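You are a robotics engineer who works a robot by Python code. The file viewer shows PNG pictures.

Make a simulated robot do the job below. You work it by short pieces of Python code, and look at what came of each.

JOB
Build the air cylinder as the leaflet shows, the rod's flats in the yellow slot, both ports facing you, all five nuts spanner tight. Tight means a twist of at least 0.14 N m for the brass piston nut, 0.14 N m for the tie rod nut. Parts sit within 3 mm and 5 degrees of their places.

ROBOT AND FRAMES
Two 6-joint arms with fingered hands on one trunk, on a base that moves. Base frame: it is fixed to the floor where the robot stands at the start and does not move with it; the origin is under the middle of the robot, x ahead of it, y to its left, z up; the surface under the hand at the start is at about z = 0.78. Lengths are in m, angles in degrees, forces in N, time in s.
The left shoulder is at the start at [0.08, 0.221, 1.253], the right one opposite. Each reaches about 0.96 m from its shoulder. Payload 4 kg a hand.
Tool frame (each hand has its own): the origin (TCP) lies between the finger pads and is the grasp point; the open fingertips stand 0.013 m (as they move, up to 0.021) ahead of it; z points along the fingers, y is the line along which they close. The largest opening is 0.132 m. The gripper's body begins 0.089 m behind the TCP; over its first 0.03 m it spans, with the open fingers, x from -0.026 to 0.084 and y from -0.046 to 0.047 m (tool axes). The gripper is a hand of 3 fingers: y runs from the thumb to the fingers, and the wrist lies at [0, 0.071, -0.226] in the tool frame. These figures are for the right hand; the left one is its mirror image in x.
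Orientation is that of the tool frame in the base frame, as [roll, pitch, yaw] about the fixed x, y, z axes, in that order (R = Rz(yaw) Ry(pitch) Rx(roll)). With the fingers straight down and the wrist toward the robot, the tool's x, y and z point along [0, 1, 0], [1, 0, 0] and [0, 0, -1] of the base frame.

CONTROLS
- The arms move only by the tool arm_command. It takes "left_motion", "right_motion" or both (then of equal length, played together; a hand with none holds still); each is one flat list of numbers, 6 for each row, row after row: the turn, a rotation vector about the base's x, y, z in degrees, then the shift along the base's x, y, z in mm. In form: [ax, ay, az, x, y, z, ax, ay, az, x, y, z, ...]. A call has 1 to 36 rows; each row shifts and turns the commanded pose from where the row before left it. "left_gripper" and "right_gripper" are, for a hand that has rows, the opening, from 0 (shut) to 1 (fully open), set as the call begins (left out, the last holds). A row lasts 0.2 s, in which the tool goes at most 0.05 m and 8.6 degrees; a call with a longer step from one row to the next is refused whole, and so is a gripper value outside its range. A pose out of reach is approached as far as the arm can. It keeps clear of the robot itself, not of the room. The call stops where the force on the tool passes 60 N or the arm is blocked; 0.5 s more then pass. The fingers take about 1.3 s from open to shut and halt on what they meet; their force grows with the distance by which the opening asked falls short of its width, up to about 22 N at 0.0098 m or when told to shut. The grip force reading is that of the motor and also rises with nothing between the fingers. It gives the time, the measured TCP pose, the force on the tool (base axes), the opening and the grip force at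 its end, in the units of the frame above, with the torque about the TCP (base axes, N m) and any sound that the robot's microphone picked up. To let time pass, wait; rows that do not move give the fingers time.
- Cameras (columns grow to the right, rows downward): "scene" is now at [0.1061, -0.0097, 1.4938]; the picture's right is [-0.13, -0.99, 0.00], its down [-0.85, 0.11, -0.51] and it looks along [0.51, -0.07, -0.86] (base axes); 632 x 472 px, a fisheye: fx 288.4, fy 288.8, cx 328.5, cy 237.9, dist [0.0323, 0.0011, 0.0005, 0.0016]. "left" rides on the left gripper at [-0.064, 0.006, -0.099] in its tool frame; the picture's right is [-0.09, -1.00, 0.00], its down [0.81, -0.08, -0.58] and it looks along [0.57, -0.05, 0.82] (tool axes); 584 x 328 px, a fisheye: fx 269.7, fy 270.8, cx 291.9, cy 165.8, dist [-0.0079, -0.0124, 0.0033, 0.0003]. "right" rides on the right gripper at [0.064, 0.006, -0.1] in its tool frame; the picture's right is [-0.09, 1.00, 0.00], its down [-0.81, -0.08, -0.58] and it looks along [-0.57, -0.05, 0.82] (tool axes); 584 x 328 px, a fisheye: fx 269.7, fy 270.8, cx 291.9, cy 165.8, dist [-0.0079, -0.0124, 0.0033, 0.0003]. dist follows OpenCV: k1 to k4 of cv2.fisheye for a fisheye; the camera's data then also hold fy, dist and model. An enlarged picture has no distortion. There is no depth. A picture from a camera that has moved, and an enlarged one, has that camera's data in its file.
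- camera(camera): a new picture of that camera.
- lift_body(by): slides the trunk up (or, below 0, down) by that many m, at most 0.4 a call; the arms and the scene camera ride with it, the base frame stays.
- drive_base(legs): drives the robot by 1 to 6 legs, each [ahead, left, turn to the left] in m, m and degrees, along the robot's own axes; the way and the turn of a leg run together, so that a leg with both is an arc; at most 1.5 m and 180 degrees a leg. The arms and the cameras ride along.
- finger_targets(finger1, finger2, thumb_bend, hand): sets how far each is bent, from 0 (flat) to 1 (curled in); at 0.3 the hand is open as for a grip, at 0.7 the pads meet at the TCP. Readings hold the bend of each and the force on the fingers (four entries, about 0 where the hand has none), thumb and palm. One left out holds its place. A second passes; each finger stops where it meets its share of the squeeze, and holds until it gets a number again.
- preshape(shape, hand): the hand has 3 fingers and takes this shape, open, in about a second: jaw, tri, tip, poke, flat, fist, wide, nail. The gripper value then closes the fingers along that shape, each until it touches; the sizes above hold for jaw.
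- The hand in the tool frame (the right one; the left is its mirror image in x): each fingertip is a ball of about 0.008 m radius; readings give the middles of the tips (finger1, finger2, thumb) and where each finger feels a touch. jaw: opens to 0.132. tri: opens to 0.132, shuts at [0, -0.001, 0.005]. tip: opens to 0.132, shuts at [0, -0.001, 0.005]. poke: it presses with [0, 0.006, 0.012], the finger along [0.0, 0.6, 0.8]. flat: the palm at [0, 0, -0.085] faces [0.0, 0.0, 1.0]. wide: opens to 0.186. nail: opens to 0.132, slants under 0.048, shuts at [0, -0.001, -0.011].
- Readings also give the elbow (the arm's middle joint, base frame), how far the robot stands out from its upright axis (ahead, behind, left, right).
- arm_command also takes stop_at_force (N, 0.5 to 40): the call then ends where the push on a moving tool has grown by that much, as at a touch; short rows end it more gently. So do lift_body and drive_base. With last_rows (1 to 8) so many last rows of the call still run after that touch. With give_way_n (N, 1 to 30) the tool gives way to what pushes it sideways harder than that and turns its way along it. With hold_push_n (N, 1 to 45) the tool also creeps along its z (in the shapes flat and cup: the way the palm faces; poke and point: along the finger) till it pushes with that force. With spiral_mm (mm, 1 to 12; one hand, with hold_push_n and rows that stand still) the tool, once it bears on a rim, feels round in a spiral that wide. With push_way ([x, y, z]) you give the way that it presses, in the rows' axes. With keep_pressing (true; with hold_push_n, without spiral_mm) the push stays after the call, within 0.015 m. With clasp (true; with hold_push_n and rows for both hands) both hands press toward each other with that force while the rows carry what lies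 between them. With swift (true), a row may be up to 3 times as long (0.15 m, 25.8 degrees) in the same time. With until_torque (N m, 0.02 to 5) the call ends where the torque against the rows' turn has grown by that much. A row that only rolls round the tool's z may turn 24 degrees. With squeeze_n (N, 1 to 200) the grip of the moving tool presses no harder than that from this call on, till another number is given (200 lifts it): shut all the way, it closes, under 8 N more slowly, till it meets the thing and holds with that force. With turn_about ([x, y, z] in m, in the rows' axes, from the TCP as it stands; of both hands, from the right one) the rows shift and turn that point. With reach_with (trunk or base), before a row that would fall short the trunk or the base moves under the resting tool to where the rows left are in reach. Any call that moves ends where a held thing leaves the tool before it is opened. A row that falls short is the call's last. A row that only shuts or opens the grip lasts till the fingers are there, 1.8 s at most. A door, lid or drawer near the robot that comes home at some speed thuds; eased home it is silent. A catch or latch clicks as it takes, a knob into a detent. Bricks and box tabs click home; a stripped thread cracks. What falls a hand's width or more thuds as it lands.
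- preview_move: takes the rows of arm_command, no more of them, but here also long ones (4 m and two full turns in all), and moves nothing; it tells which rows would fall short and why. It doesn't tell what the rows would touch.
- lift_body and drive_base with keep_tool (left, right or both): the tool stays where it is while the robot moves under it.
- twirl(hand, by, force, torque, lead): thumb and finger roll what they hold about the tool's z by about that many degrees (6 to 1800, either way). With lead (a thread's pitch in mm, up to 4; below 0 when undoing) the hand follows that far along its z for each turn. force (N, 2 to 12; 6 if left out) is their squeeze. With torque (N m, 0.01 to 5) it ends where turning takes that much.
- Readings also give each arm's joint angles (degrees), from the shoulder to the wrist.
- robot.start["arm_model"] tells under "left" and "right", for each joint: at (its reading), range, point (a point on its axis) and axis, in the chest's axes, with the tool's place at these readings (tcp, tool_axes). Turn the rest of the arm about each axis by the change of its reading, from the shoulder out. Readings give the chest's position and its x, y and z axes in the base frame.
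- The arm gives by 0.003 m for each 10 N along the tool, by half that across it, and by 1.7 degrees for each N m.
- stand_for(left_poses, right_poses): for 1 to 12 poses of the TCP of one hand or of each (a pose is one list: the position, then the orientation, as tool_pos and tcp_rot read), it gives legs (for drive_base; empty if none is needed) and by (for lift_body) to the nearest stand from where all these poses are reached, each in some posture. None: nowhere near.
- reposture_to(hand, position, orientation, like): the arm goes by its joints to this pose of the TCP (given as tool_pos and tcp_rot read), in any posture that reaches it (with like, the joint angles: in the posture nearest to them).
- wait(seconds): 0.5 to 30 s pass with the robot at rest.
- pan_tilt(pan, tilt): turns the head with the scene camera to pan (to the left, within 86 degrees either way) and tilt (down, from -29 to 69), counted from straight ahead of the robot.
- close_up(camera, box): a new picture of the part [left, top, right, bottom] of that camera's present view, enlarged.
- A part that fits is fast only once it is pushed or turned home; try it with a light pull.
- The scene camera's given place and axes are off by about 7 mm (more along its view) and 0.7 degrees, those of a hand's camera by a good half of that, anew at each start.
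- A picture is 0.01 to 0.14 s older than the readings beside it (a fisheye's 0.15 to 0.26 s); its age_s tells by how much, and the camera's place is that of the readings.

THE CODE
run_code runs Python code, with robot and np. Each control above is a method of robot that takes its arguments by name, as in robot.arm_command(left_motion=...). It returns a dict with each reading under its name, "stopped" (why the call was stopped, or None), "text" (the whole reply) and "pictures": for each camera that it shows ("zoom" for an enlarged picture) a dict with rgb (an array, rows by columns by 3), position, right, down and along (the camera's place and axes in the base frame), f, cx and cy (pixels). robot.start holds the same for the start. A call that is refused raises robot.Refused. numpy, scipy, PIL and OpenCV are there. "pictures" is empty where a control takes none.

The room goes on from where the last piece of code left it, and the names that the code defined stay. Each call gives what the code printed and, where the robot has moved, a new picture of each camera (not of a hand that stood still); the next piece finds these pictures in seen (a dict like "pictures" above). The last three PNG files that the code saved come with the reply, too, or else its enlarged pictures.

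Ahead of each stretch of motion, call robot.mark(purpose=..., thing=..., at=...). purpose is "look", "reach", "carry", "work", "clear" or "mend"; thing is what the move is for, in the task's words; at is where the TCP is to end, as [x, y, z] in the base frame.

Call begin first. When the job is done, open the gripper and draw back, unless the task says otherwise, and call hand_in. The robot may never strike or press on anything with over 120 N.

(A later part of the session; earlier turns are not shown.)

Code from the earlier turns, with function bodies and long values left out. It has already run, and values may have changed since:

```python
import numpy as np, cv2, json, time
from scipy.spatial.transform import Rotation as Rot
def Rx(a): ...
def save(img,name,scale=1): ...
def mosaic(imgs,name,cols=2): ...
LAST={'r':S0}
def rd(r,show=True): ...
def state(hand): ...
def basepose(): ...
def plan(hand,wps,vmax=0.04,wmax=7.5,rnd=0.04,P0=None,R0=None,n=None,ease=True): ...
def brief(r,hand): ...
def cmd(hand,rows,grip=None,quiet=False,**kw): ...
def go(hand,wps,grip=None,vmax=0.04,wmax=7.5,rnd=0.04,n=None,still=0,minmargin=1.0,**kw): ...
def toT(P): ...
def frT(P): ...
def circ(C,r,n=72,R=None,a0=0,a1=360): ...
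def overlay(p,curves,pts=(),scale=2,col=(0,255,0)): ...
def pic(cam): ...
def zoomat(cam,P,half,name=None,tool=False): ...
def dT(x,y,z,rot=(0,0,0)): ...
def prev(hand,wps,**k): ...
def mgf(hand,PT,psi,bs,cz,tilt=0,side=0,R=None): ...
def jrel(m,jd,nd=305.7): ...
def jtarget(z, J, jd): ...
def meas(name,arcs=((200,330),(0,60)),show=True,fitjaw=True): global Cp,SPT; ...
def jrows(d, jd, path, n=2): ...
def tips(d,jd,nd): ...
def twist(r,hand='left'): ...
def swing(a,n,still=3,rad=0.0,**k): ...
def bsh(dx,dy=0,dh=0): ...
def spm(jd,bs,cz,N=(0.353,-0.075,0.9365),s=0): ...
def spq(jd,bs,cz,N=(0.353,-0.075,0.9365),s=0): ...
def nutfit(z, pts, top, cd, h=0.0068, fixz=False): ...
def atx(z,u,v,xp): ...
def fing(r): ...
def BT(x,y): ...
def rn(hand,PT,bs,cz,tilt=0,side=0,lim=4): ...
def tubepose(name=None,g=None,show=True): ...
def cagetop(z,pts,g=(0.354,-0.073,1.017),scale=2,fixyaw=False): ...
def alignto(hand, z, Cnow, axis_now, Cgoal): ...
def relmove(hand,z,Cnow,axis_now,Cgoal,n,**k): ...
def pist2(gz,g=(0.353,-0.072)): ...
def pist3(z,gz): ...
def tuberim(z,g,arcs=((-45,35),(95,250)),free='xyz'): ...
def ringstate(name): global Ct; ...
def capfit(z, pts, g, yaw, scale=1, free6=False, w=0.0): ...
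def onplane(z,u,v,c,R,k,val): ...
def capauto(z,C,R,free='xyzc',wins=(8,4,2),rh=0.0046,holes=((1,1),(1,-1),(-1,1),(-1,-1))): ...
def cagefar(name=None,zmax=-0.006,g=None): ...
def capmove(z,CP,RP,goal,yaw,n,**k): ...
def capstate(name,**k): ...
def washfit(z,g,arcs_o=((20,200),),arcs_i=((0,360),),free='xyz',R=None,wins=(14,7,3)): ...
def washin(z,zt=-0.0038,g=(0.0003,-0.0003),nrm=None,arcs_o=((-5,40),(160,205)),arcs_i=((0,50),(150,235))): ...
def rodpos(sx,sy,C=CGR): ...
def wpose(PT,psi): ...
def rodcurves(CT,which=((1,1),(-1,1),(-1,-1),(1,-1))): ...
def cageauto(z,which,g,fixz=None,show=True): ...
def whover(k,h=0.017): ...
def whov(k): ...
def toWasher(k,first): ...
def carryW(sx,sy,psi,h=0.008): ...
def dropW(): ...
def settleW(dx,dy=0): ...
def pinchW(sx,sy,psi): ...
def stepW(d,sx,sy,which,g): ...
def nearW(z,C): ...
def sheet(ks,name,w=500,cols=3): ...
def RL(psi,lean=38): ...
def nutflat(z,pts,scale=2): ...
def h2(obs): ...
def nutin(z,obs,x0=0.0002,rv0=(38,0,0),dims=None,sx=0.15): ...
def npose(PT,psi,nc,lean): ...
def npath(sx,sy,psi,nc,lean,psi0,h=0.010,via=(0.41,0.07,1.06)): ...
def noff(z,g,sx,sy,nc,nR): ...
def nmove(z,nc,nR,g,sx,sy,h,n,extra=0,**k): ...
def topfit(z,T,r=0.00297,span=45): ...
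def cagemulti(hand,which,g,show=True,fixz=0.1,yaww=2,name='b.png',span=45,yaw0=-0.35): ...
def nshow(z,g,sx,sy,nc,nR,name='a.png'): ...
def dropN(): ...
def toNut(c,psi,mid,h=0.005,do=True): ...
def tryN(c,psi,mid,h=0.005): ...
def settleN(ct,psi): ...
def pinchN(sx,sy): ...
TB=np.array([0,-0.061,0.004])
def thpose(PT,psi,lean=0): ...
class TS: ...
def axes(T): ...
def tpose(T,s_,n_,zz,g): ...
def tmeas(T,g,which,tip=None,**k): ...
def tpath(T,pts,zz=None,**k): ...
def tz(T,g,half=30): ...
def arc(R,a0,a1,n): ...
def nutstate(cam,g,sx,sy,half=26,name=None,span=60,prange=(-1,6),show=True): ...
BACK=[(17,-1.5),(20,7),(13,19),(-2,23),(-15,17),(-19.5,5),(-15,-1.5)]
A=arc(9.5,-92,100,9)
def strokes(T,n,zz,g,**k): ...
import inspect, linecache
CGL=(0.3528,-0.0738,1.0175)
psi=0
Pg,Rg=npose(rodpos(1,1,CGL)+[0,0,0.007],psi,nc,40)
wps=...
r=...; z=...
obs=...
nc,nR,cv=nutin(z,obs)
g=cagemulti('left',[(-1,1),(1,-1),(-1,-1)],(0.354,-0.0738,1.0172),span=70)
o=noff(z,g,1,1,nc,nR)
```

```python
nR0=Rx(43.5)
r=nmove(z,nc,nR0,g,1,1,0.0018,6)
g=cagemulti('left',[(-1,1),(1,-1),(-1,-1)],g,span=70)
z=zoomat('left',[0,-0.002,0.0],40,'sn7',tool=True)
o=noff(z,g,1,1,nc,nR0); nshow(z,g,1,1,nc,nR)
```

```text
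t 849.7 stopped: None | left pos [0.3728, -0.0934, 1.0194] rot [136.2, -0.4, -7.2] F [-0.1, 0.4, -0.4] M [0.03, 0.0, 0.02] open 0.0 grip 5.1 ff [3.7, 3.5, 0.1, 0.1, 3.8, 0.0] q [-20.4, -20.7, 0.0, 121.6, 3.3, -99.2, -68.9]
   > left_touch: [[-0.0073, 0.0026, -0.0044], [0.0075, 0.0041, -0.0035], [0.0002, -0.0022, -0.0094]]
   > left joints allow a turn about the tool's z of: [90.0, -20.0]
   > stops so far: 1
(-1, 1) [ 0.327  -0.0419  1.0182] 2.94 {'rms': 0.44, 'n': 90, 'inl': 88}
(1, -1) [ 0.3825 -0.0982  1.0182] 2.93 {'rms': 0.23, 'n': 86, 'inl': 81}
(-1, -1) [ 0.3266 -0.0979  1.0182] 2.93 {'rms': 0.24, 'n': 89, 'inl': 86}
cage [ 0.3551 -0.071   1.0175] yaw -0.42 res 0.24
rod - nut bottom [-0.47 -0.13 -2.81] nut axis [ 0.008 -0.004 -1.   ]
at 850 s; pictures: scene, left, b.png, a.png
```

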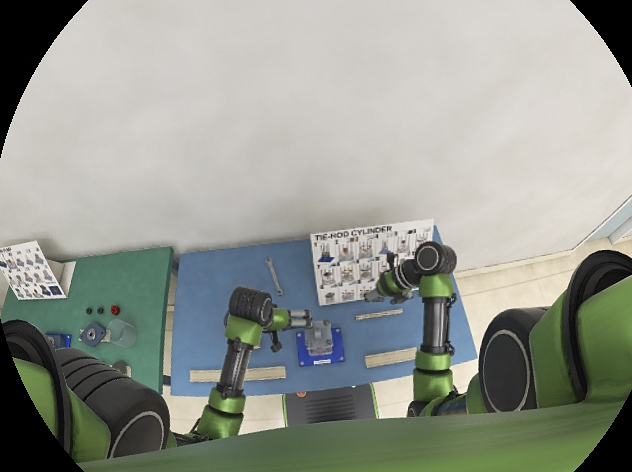

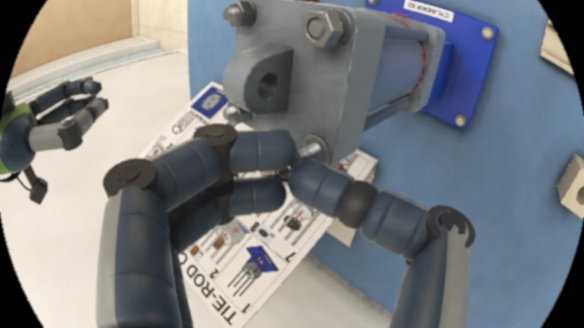

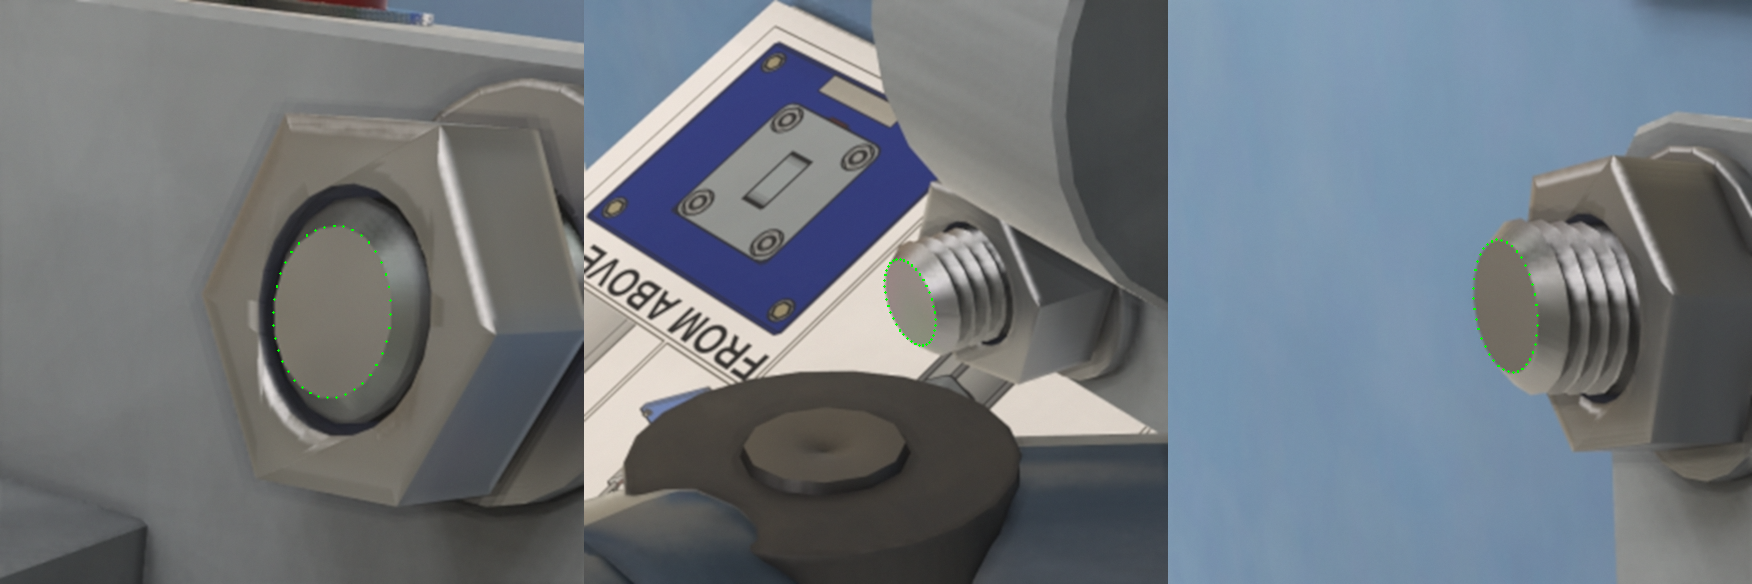

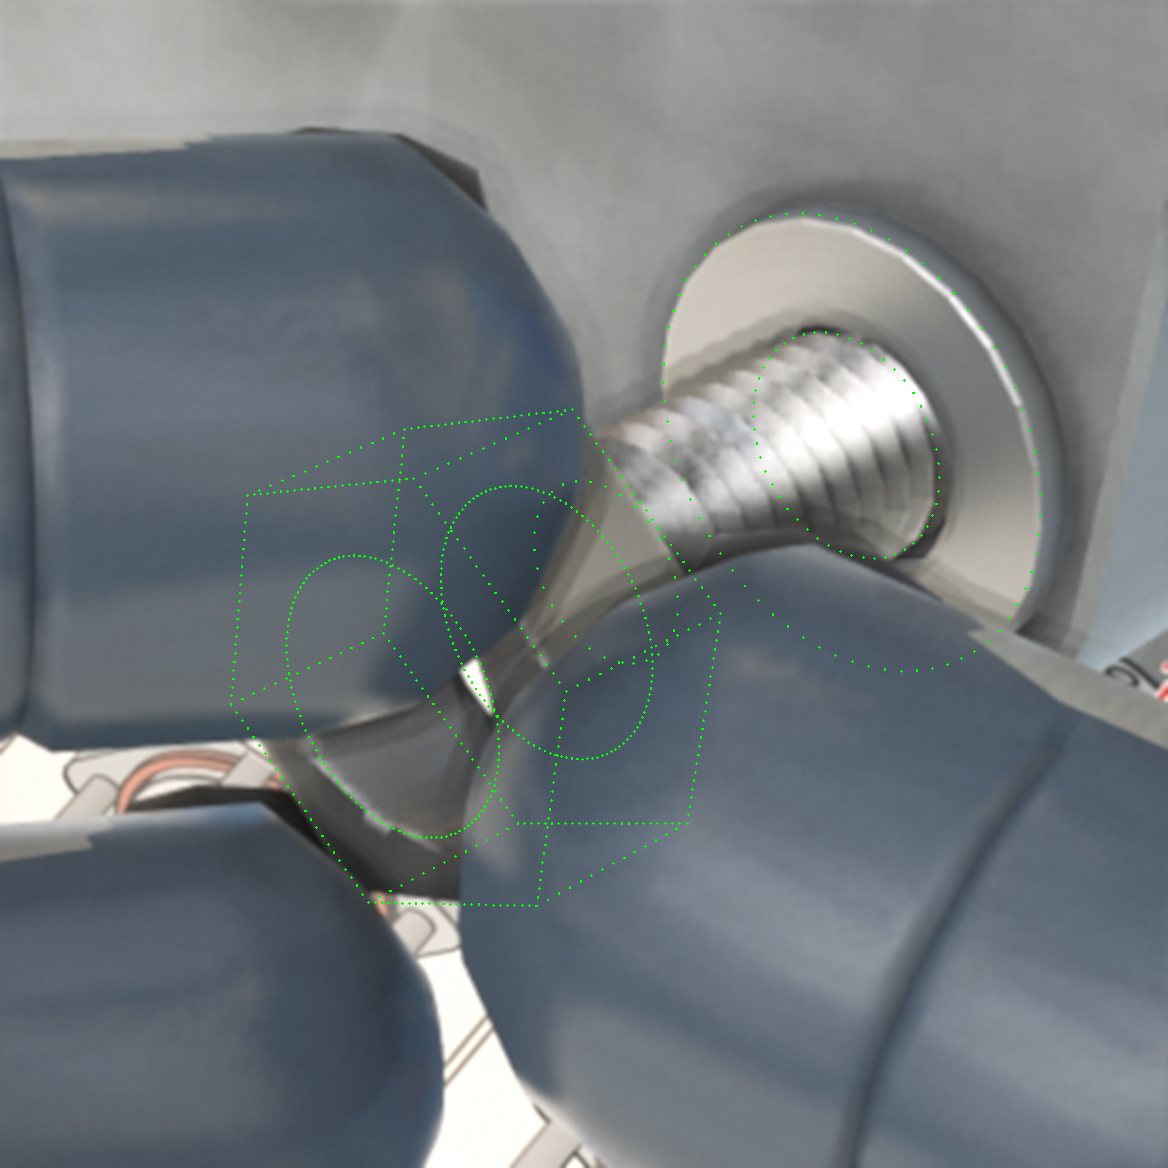

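```python
r=cmd('left',dT(-0.45,-0.1,-0.8)+dT(0,0,-1)*6+dT(0,0,-0.5),stop_at_force=3)
g=cagemulti('left',[(-1,1),(1,-1),(-1,-1)],g,span=70,show=False)
z=zoomat('left',[0,-0.002,0.0],40,'sn8',tool=True)
o=noff(z,g,1,1,nc,nR0); nshow(z,g,1,1,nc,nR)
```

```text
t 851.5 stopped: None | left pos [0.3731, -0.096, 1.011] rot [136.2, -0.5, -7.3] F [0.7, -0.8, 0.6] M [0.0, 0.01, 0.0] open 0.0 grip 5.0 ff [3.9, 5.1, 0.0, 0.1, 3.2, 0.1] q [-20.4, -20.8, 0.0, 120.6, 3.3, -98.0, -68.9]
   > left_touch: [[-0.0071, 0.0016, -0.0042], [0.0069, 0.0036, -0.003], [0.0004, -0.0017, -0.009]]
   > left joints allow a turn about the tool's z of: [90.0, -30.0]
   > stops so far: 1
cage [ 0.3556 -0.0718  1.0182] yaw -0.38 res 0.32
rod - nut bottom [-0.14  0.03  4.11] nut axis [ 0.008 -0.003 -1.   ]
at 851 s; pictures: scene, left, b.png, a.png
```

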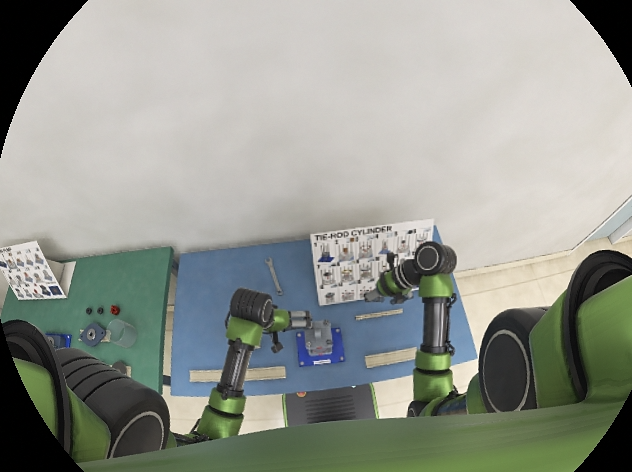

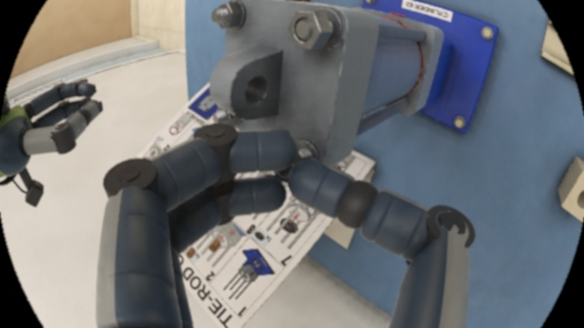

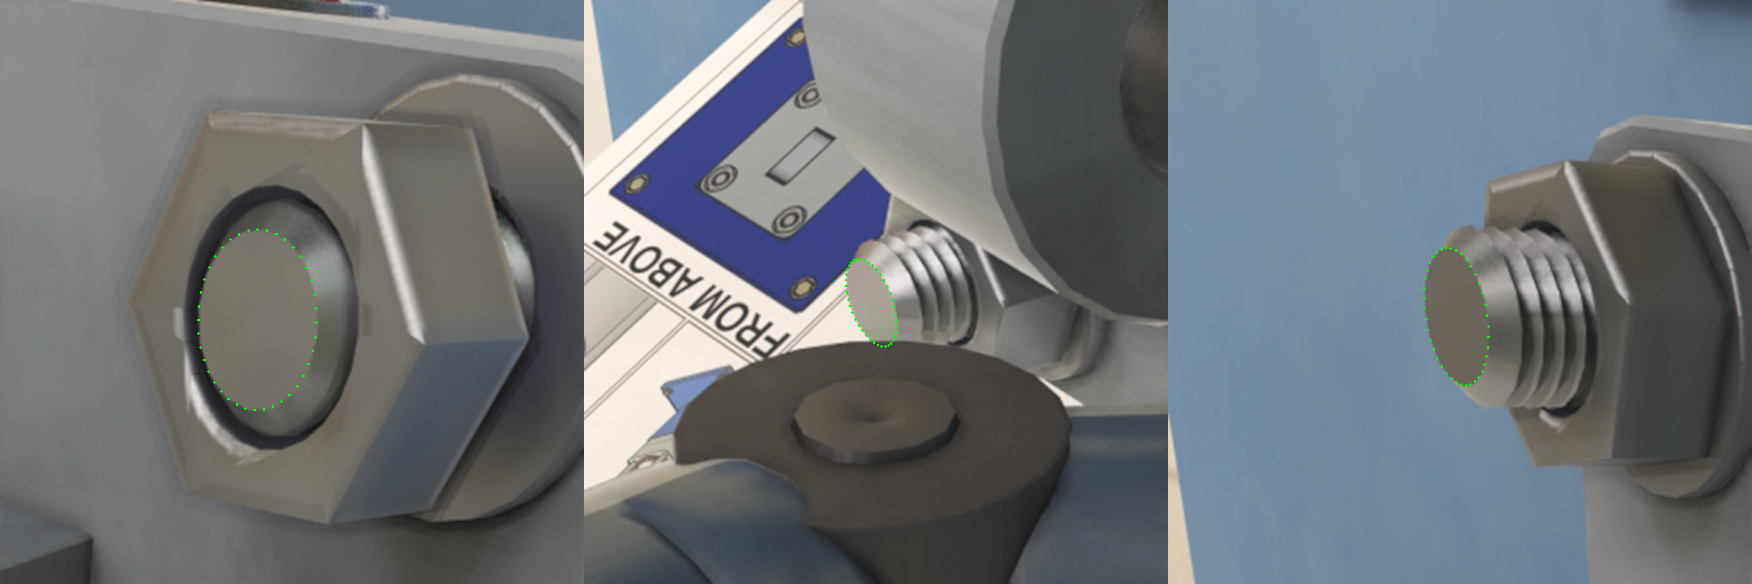

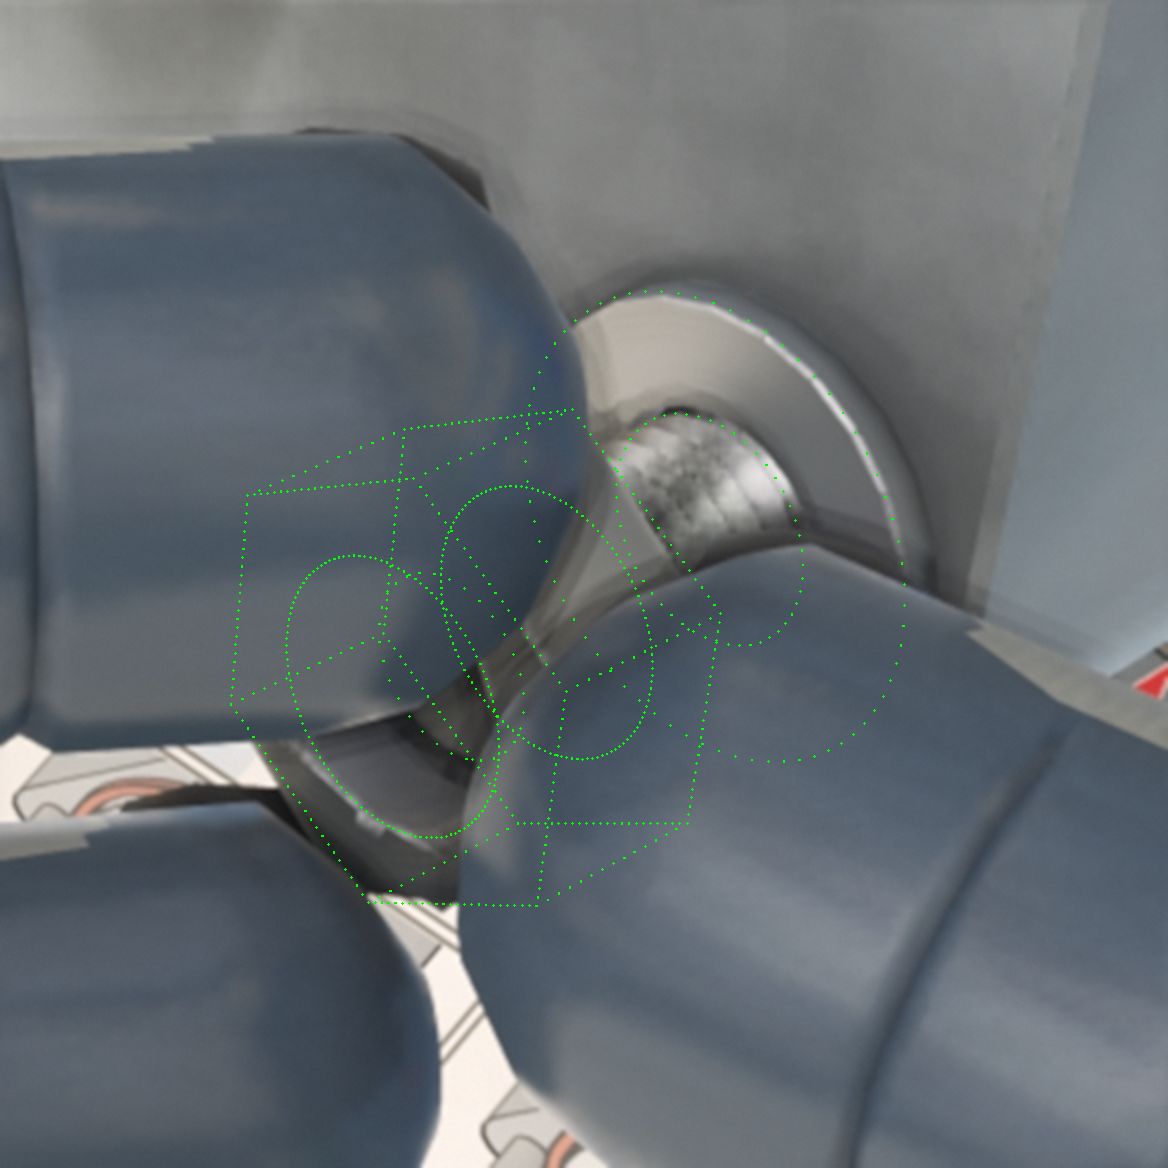

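```python
r=dropN()
bs,cz=basepose()
T3=TS(); T3.hand='left'; T3.sx,T3.sy=1,1; T3.lean=0
T4=TS(); T4.hand='left'; T4.sx,T4.sy=-1,1; T4.lean=0
g0=np.array([0.3535,-0.0745,1.0175])
for T in (T3,T4):
  for psi in (280,290,300,310,320):
    T.psi=psi
    print((T.sx,T.sy),psi,[mgf('left',toT(tpose(T,*sn,-2,g0)[0]),psi,bs,cz) for sn in ((-20,2),(20,0),(0,23),(0,9))])
```

```text
t 854.2 stopped: None | left pos [0.3708, -0.094, 1.0283] rot [136.4, -0.5, -7.2] F [0.2, -0.3, 0.8] M [-0.02, -0.01, 0.0] open 0.0173 grip 0.0 ff [0.1, 0.1, 0.0, 0.1, 0.1, 0.0] q [-20.4, -20.7, 0.0, 123.3, 3.3, -100.8, -68.8]
   > left joints allow a turn about the tool's z of: [90.0, -20.0]
   > stops so far: 1
(1, 1) 280 [(20, [-62, -25, 127, -38, -88, -112]), (24, [-65, -18, 122, -38, -91, -110]), (23, [-58, -20, 124, -37, -87, -115]), (23, [-62, -21, 124, -38, -89, -113])]
(1, 1) 290 [(19, [-64, -21, 124, -40, -96, -103]), (17, [-65, -15, 119, -40, -98, -103]), (21, [-60, -17, 122, -39, -94, -107]), (19, [-63, -18, 122, -40, -96, -105])]
(1, 1) 300 [(11, [-65, -18, 122, -41, -104, -96]), (11, [-64, -11, 116, -41, -104, -97]), (14, [-60, -14, 119, -41, -101, -100]), (12, [-63, -14, 119, -41, -103, -98])]
(1, 1) 310 [(5, [-64, -14, 119, -42, -110, -89]), (5, [-63, -8, 113, -42, -110, -90]), (7, [-60, -12, 117, -42, -108, -93]), (6, [-62, -11, 116, -42, -109, -91])]
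(1, 1) 320 [(-2, [-64, -10, 116, -41, -117, -82]), (0, [-61, -5, 110, -42, -115, -84]), (1, [-59, -9, 114, -42, -114, -86]), (0, [-61, -8, 113, -42, -115, -84])]
(-1, 1) 280 [(18, [-76, -28, 129, -40, -95, -100]), (17, [-77, -22, 125, -40, -98, -101]), (21, [-71, -24, 126, -39, -93, -105]), (19, [-75, -25, 127, -40, -96, -102])]
(-1, 1) 290 [(12, [-77, -24, 126, -41, -103, -93]), (10, [-76, -18, 122, -41, -105, -95]), (14, [-71, -21, 124, -41, -101, -98]), (12, [-75, -21, 124, -41, -103, -95])]
(-1, 1) 300 [(4, [-77, -21, 124, -41, -111, -86]), (5, [-75, -14, 119, -42, -110, -89]), (8, [-71, -18, 122, -41, -107, -91]), (6, [-74, -18, 122, -41, -109, -89])]
(-1, 1) 310 [(-2, [-75, -17, 121, -41, -117, -80]), (-1, [-73, -11, 116, -41, -116, -83]), (1, [-70, -15, 120, -41, -114, -84]), (0, [-72, -15, 119, -41, -115, -82])]
(-1, 1) 320 [(-8, [-74, -14, 118, -39, -123, -73]), (-6, [-70, -8, 114, -40, -121, -77]), (-4, [-68, -13, 118, -41, -119, -78]), (-6, [-71, -12, 117, -40, -121, -76])]
at 854 s; pictures: scene, left, a.png
```

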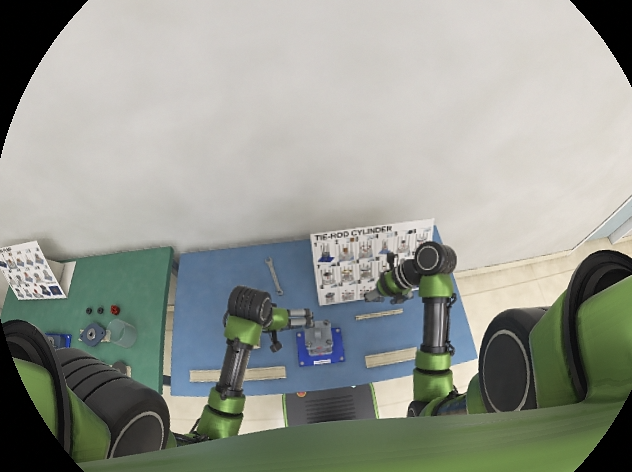

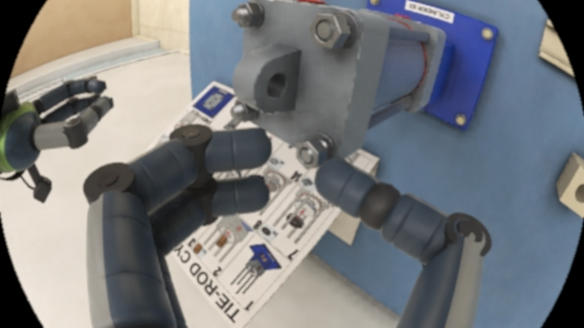

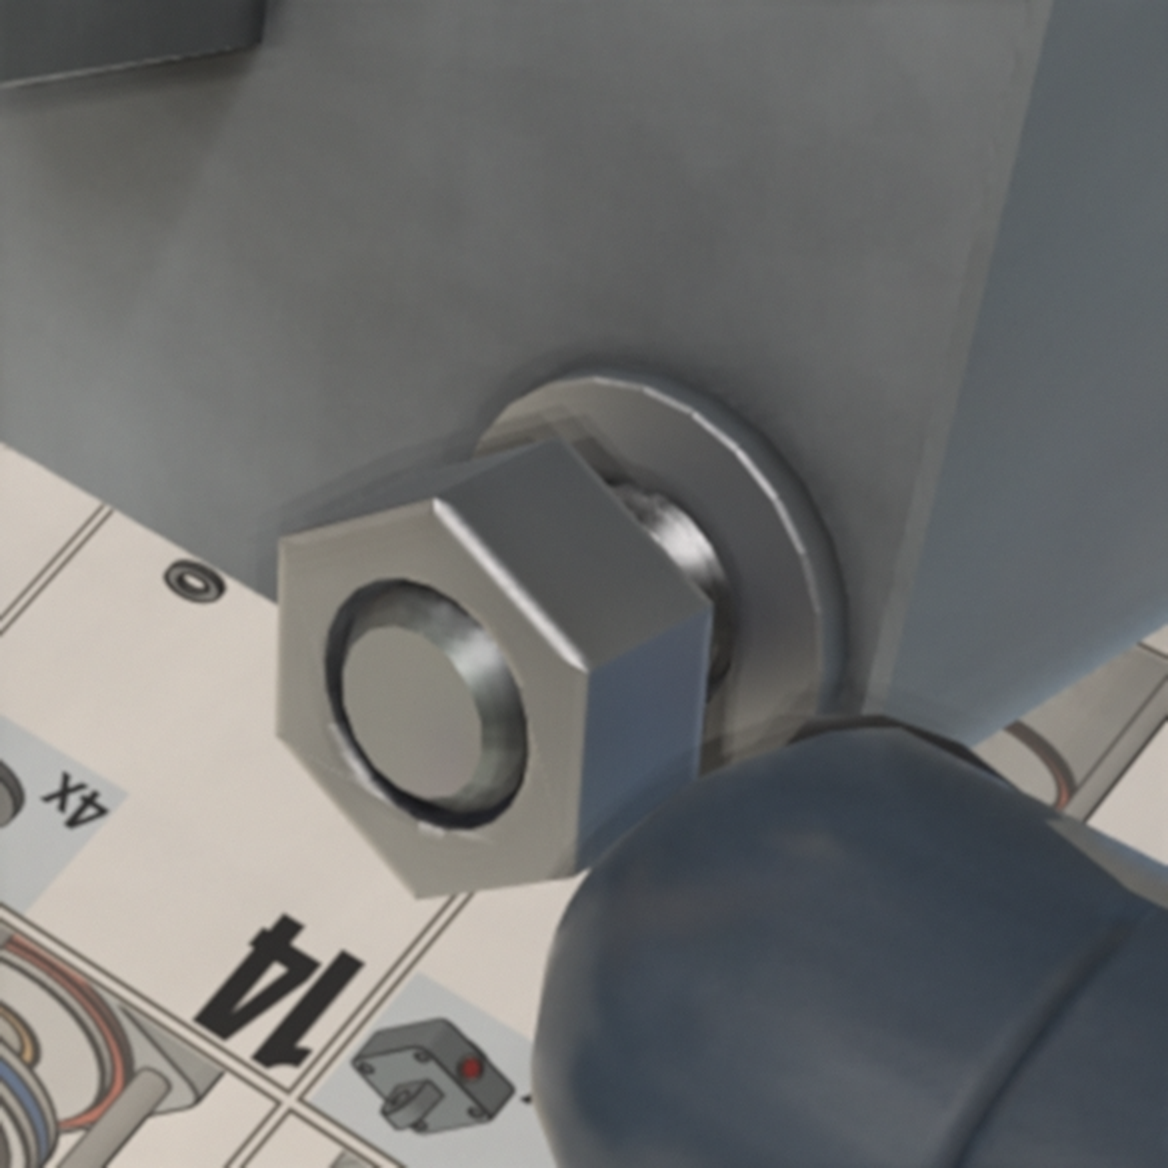

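```python
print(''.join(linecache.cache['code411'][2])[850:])
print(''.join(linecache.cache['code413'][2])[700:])
T3.psi=290
Pg,Rg=tpose(T3,-19.5,3,4,g0); P0,R0=state('left')
print(toT(P0),toT(Pg))
wps=[(P0+[0,0,0.028],RL(-8,38)),(Pg+[0,0,0.035],RL(-62,4)),(Pg+[0,0,0.02],Rg),(Pg,Rg)]
print(prev('left',wps,vmax=0.02,rnd=0.012))
ps=plan('left',wps,vmax=0.02,rnd=0.012)
for P,R in ps:
    th=toT(P+R@TB); f1=toT(P+R@np.array([0.012,0.061,0.004])); f2=toT(P+R@np.array([-0.012,0.061,0.004]))
    print((toT(P)-g0).round(3),'thumb',(th-g0).round(3),'f',(f1-g0).round(3),(f2-g0).round(3))
```

```text
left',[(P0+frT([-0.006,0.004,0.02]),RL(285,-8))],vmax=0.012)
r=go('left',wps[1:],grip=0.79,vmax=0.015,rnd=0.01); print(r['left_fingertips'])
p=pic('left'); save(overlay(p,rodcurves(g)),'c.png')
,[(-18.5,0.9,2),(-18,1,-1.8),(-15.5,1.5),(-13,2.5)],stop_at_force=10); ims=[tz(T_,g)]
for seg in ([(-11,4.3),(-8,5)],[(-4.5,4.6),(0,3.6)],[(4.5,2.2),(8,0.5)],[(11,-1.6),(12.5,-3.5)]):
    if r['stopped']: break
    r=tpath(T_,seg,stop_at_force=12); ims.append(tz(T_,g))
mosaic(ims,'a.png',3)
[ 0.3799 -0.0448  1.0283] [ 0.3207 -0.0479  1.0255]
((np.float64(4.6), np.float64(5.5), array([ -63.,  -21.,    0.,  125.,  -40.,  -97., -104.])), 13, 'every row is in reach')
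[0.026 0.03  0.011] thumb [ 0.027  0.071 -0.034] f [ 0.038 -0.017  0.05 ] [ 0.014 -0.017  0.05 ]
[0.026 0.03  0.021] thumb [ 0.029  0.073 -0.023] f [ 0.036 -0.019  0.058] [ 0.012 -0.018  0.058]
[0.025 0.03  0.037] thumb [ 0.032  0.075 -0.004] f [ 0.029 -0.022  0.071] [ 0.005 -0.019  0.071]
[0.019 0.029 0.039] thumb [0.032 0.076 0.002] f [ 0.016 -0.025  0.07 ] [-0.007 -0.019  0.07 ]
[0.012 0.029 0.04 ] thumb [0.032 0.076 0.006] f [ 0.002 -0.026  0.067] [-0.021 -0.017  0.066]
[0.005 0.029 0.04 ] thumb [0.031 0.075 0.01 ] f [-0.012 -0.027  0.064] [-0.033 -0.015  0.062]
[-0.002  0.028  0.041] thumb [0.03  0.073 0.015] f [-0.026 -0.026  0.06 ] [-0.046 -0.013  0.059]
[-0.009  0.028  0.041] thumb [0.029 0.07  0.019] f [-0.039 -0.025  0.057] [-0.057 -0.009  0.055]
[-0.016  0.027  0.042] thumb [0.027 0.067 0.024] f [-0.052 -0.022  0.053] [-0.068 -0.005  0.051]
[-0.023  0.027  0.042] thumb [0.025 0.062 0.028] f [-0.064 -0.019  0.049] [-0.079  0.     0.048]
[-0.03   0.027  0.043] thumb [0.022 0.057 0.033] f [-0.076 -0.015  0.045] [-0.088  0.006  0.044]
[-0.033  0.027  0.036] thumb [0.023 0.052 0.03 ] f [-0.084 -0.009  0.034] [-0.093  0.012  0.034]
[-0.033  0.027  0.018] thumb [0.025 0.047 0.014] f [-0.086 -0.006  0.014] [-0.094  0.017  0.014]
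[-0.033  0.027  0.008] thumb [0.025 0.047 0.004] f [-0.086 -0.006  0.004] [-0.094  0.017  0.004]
at 854 s; pictures: scene
```

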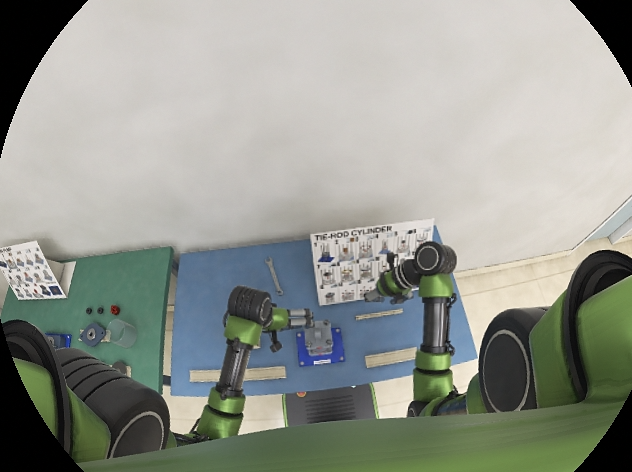

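```python
robot.mark(purpose='reach',thing='tie rod nut',at=[float(x) for x in Pg-[0,0,0.006]])
r=go('left',wps[:1],vmax=0.015)
r=go('left',wps[1:],grip=0.79,vmax=0.02,rnd=0.012); print(r['left_fingertips'])
ALL=[(1,1),(-1,1),(-1,-1),(1,-1)]
p=pic('left'); save(overlay(p,rodcurves(g0)),'c.png')
g,z=tmeas(T3,g0,ALL,span=70)
P,R=z['tool']; Tb=P+R@TB
v=Tb-np.array(z['position']); v/=np.linalg.norm(v); Rv=Rot.align_vectors([v],[[0,0,1]])[0].as_matrix()
save(overlay(z,[circ(Tb,0.008,60,Rv)]+rodcurves(g,[(1,1)])),'a.png')
```

```text
t 855.1 stopped: None | left pos [0.3719, -0.0937, 1.0558] rot [142.1, 0.3, -15.9] F [-0.3, -0.2, -0.3] M [0.0, 0.04, -0.04] open 0.0173 grip 0.1 ff [0.1, 0.0, 0.0, 0.0, 0.0, 0.0] q [-23.8, -16.0, 0.0, 126.1, -2.1, -110.7, -75.3]
   > left joints allow a turn about the tool's z of: [90.0, 0.0]
   > stops so far: 1
t 858.0 stopped: None | left pos [0.311, -0.0898, 1.0255] rot [179.8, 0.2, -77.4] F [0.1, 0.9, 0.4] M [-0.02, -0.02, -0.01] open 0.103 grip 0.2 ff [0.1, 0.0, 0.0, 0.1, 0.0, 0.1] q [-64.1, -21.0, 0.0, 125.3, -40.0, -97.3, -103.8]
   > left joints allow a turn about the tool's z of: [60.0, -20.0]
   > stops so far: 1
[[-0.0117, 0.0602, 0.0044], [0.0125, 0.0604, 0.0046], [0.0, -0.0607, 0.004]]
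(1, 1) [ 0.3809 -0.0454  1.0175] 2.92 {'rms': 0.21, 'n': 90, 'inl': 88}
(-1, 1) [ 0.3254 -0.0453  1.0175] 2.93 {'rms': 0.27, 'n': 90, 'inl': 87}
(-1, -1) [ 0.3251 -0.1006  1.0175] 2.89 {'rms': 0.23, 'n': 89, 'inl': 87}
(1, -1) [ 0.3805 -0.1007  1.0175] 2.9 {'rms': 0.25, 'n': 83, 'inl': 74}
cage [ 0.3542 -0.0746  1.0154] yaw -0.22 res 0.42
thumb s,n,z [-17.5   1.1   6.4]
at 858 s; pictures: scene, left, c.png, a.png
```

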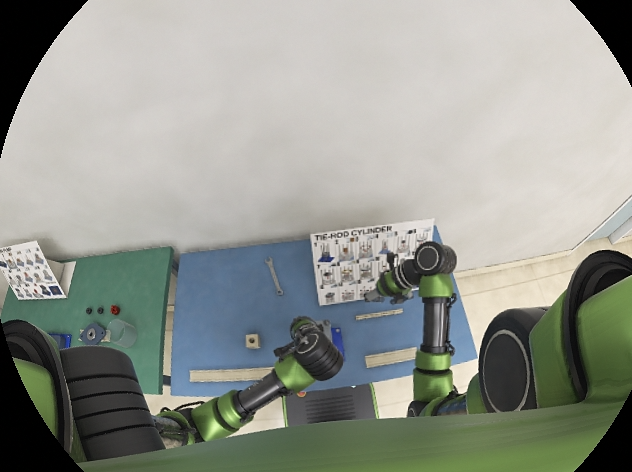

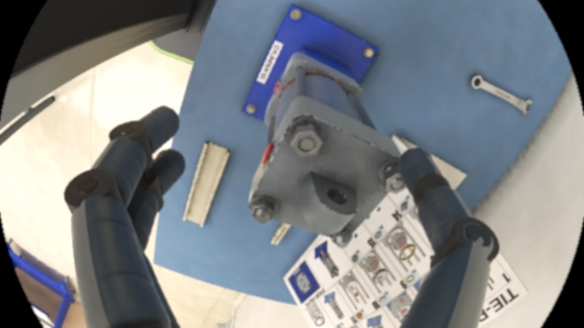

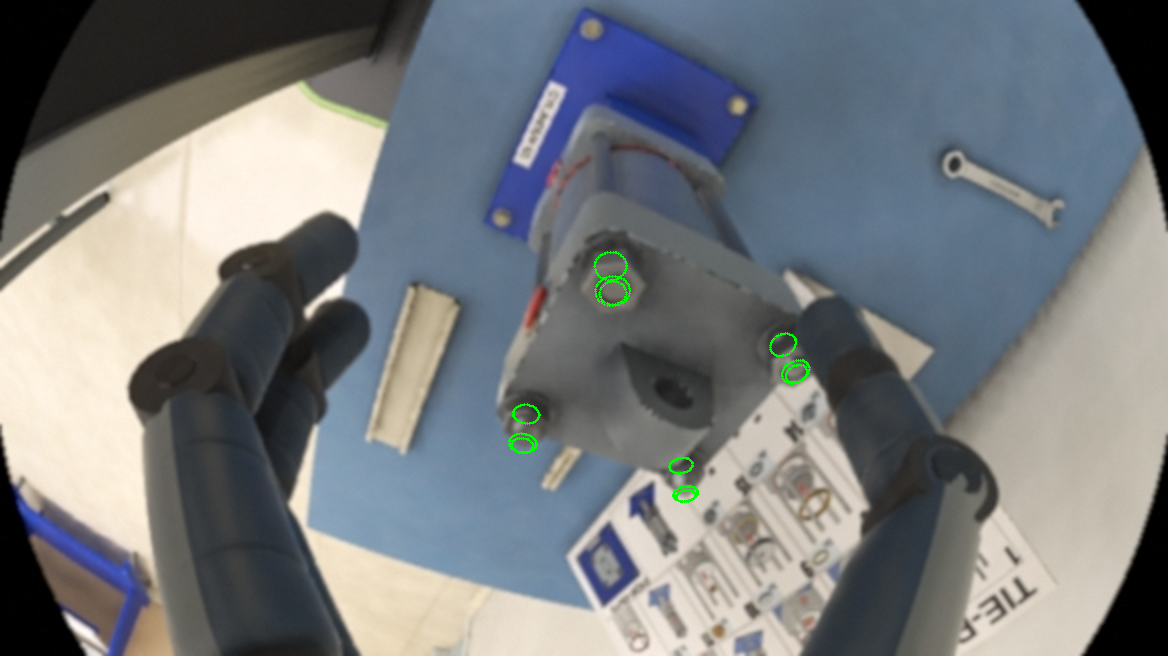

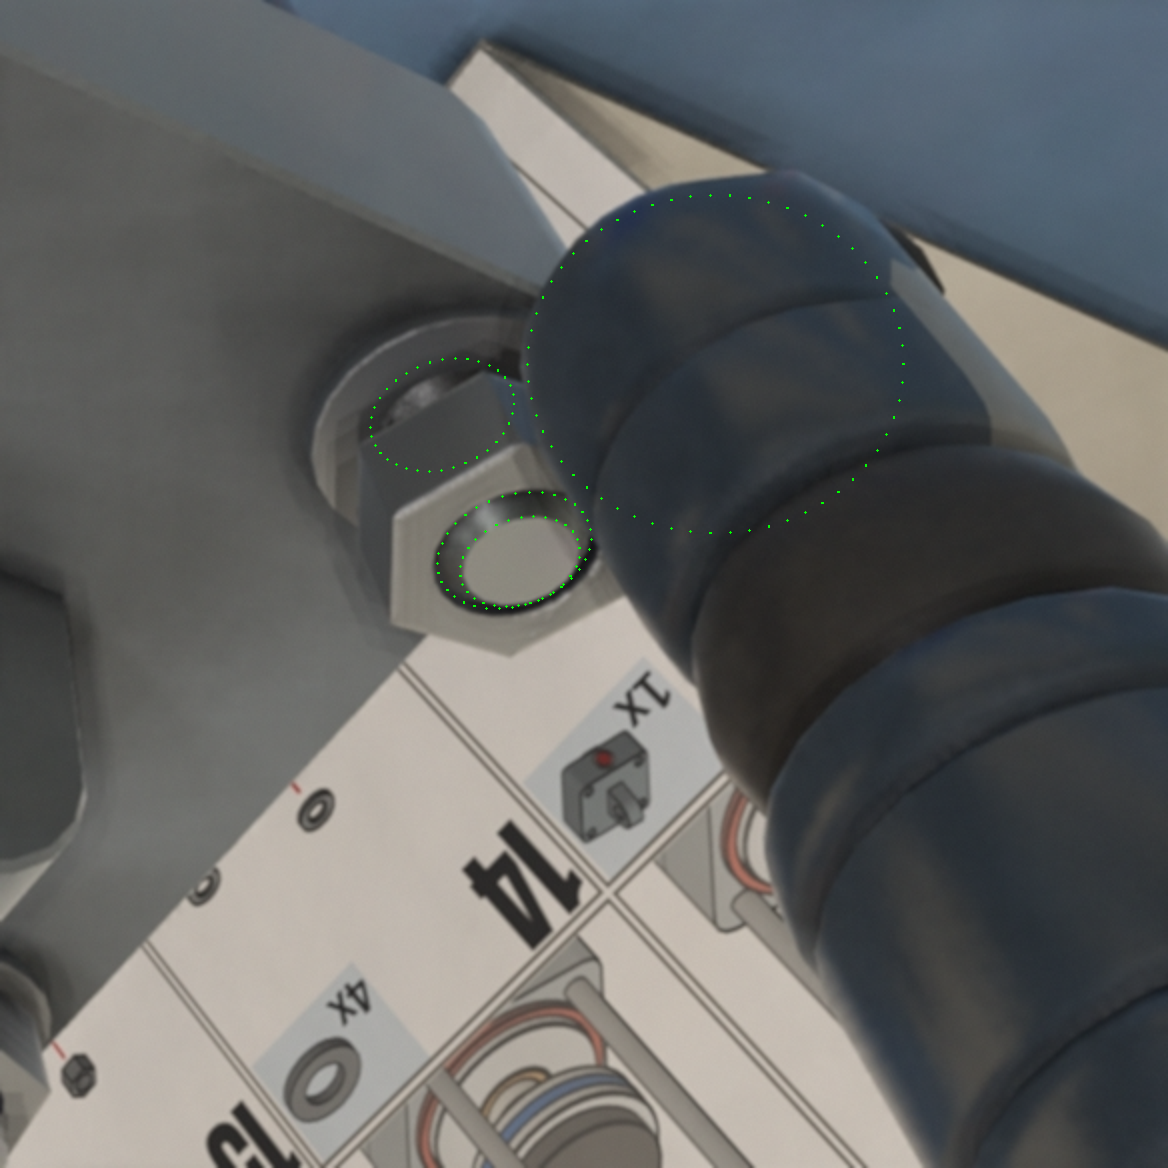

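```python
robot.mark(purpose='work',thing='run the tie rod nut down',at=[float(x) for x in state('left')[0]])
r=tpath(T3,[(-18.3,0.3,2),(-17.5,-1,-2.0),(-15,-1.5)]+A+BACK+A,zz=-2.4)
o1=nutstate('left',g,1,1,span=90,name='a.png')
```

```text
t 864.2 cmd [ 9.4 -1.6 -2.4] F s,n,z [6.  0.8 0.5] thumb [ -0.2 -55.9   5.8] ff 6.1 None
(1, 1) corner dir 12.9 protrusion 2.70 score 17.8 rod fit 86 off [0. 0.]
at 864 s; pictures: scene, left, a.png
```

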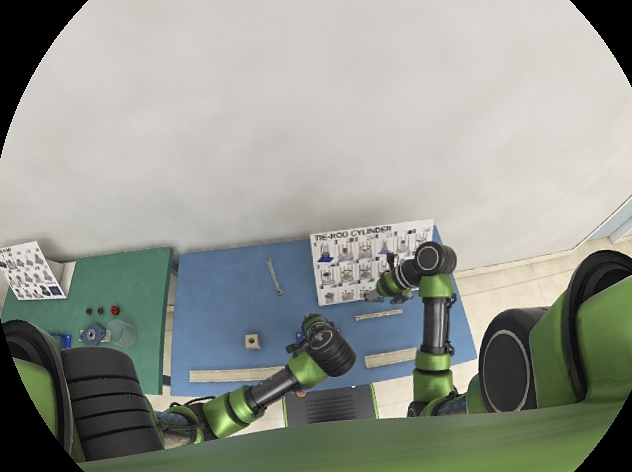

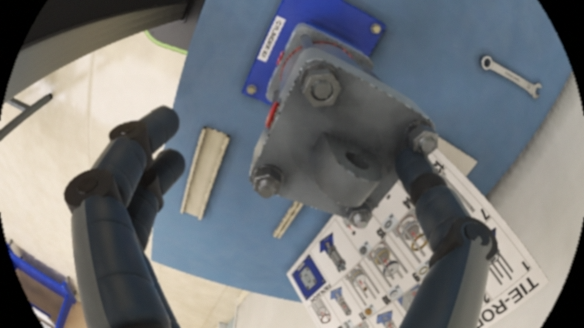

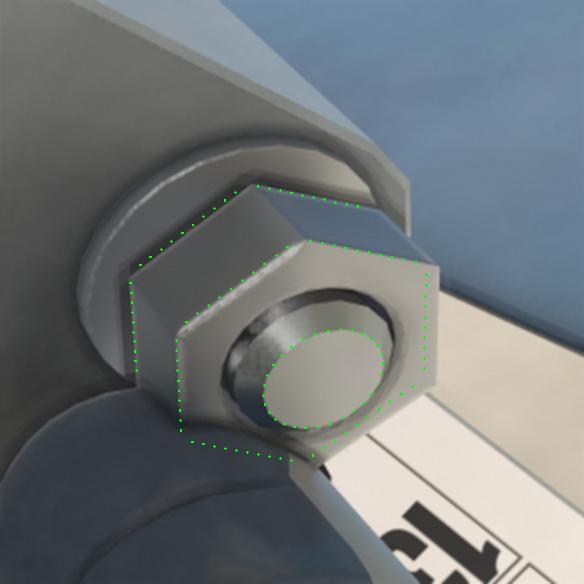

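```python
pc=T3.pc.copy()
g2,z=tmeas(T3,g,ALL,span=90,show=False); pm=T3.pc.copy(); T3.pc=pc
g2,z=tmeas(T3,g2,ALL,span=50,show=False,tip=np.array(LAST['r']['left_fingertips'][2])); T3.pc=pc
P,R=z['tool']; Tb=P+R@np.array(LAST['r']['left_fingertips'][2])
v=Tb-np.array(z['position']); v/=np.linalg.norm(v); Rv=Rot.align_vectors([v],[[0,0,1]])[0].as_matrix()
save(overlay(z,[circ(Tb,0.008,60,Rv)]+rodcurves(g2,[(1,1)])),'a.png')
print(LAST['r']['left_touch'])
```

```text
cage [ 0.354  -0.0751  1.0197] yaw -0.28 res 0.52
thumb s,n,z [13.8 -0.8 -4.2]
cage [ 0.354  -0.0751  1.0197] yaw -0.27 res 0.51
thumb s,n,z [13.6 -5.9 -6. ]
[None, None, [-0.0059, -0.0625, 0.006]]
at 864 s; pictures: a.png
```

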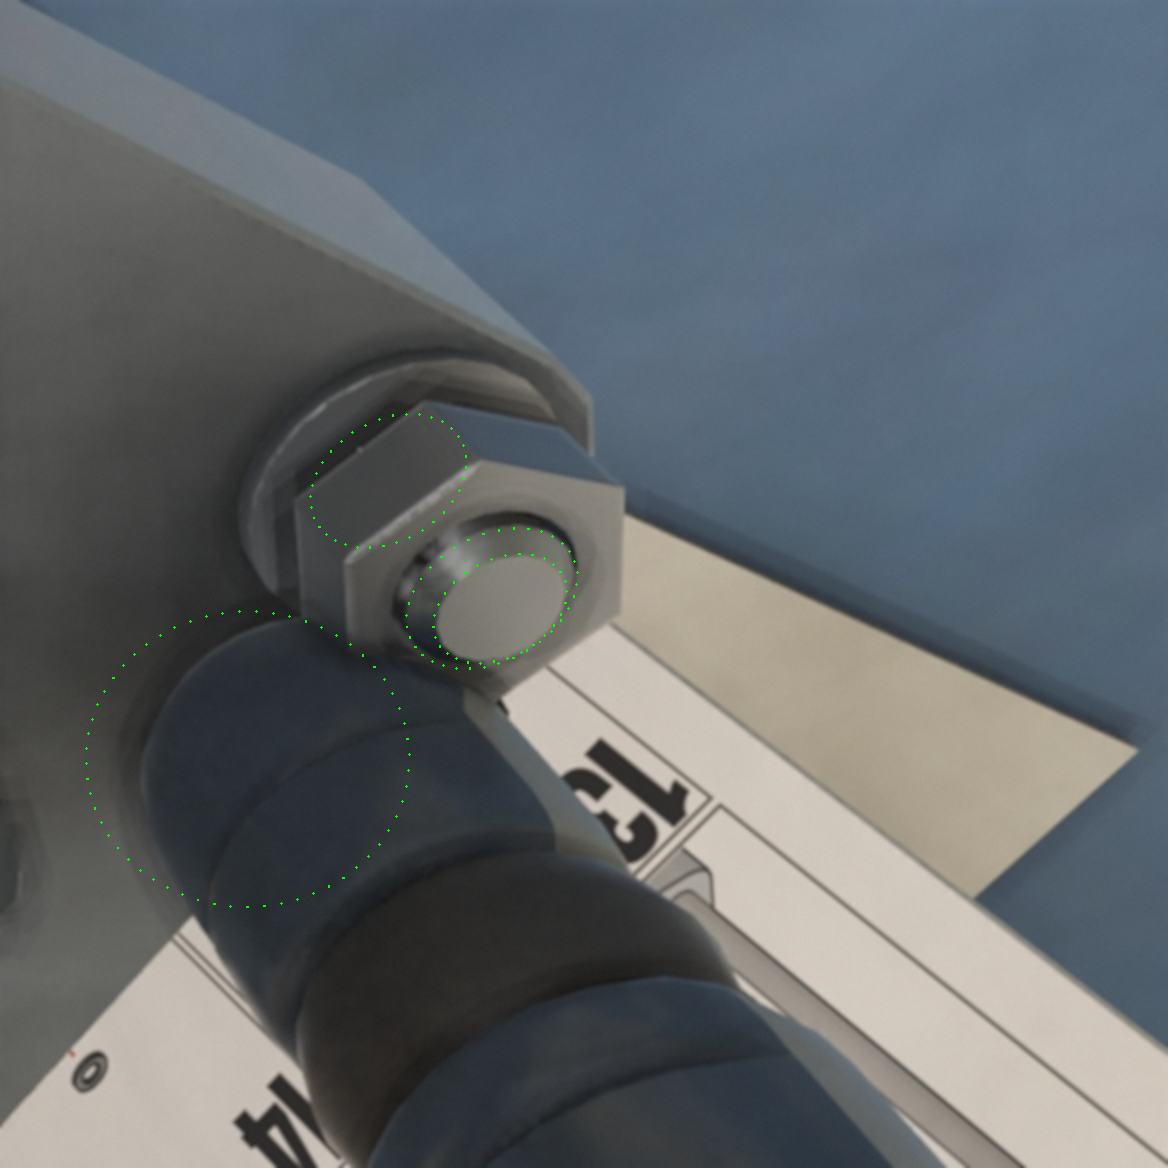

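```python
A3=arc(9.7,-92,96,9)
r=tpath(T3,(BACK+A3)*2,zz=-2.5)
o1=nutstate('left',g,1,1,span=90,prange=(1,6))
r=tpath(T3,(BACK+A3)*2,zz=-3.0)
o2=nutstate('left',g,1,1,span=90,prange=(2,7)); mosaic([o1[2],o2[2]],'a.png')
```

```text
t 871.4 cmd [ 9.6 -1.  -2.5] F s,n,z [ 5.  -0.1  0.5] thumb [ -0.2 -56.9   5.1] ff 5.0 None
(1, 1) corner dir 4.1 protrusion 3.82 score 19.3 rod fit 87 off [ 0.11 -0.15]
t 878.6 cmd [ 9.6 -1.  -3. ] F s,n,z [5.6 0.8 2.8] thumb [ -0.2 -56.9   5.1] ff 6.3 None
(1, 1) corner dir 19.3 protrusion 5.05 score 16.9 rod fit 83 off [0.08 0.04]
at 879 s; pictures: scene, a.png
```

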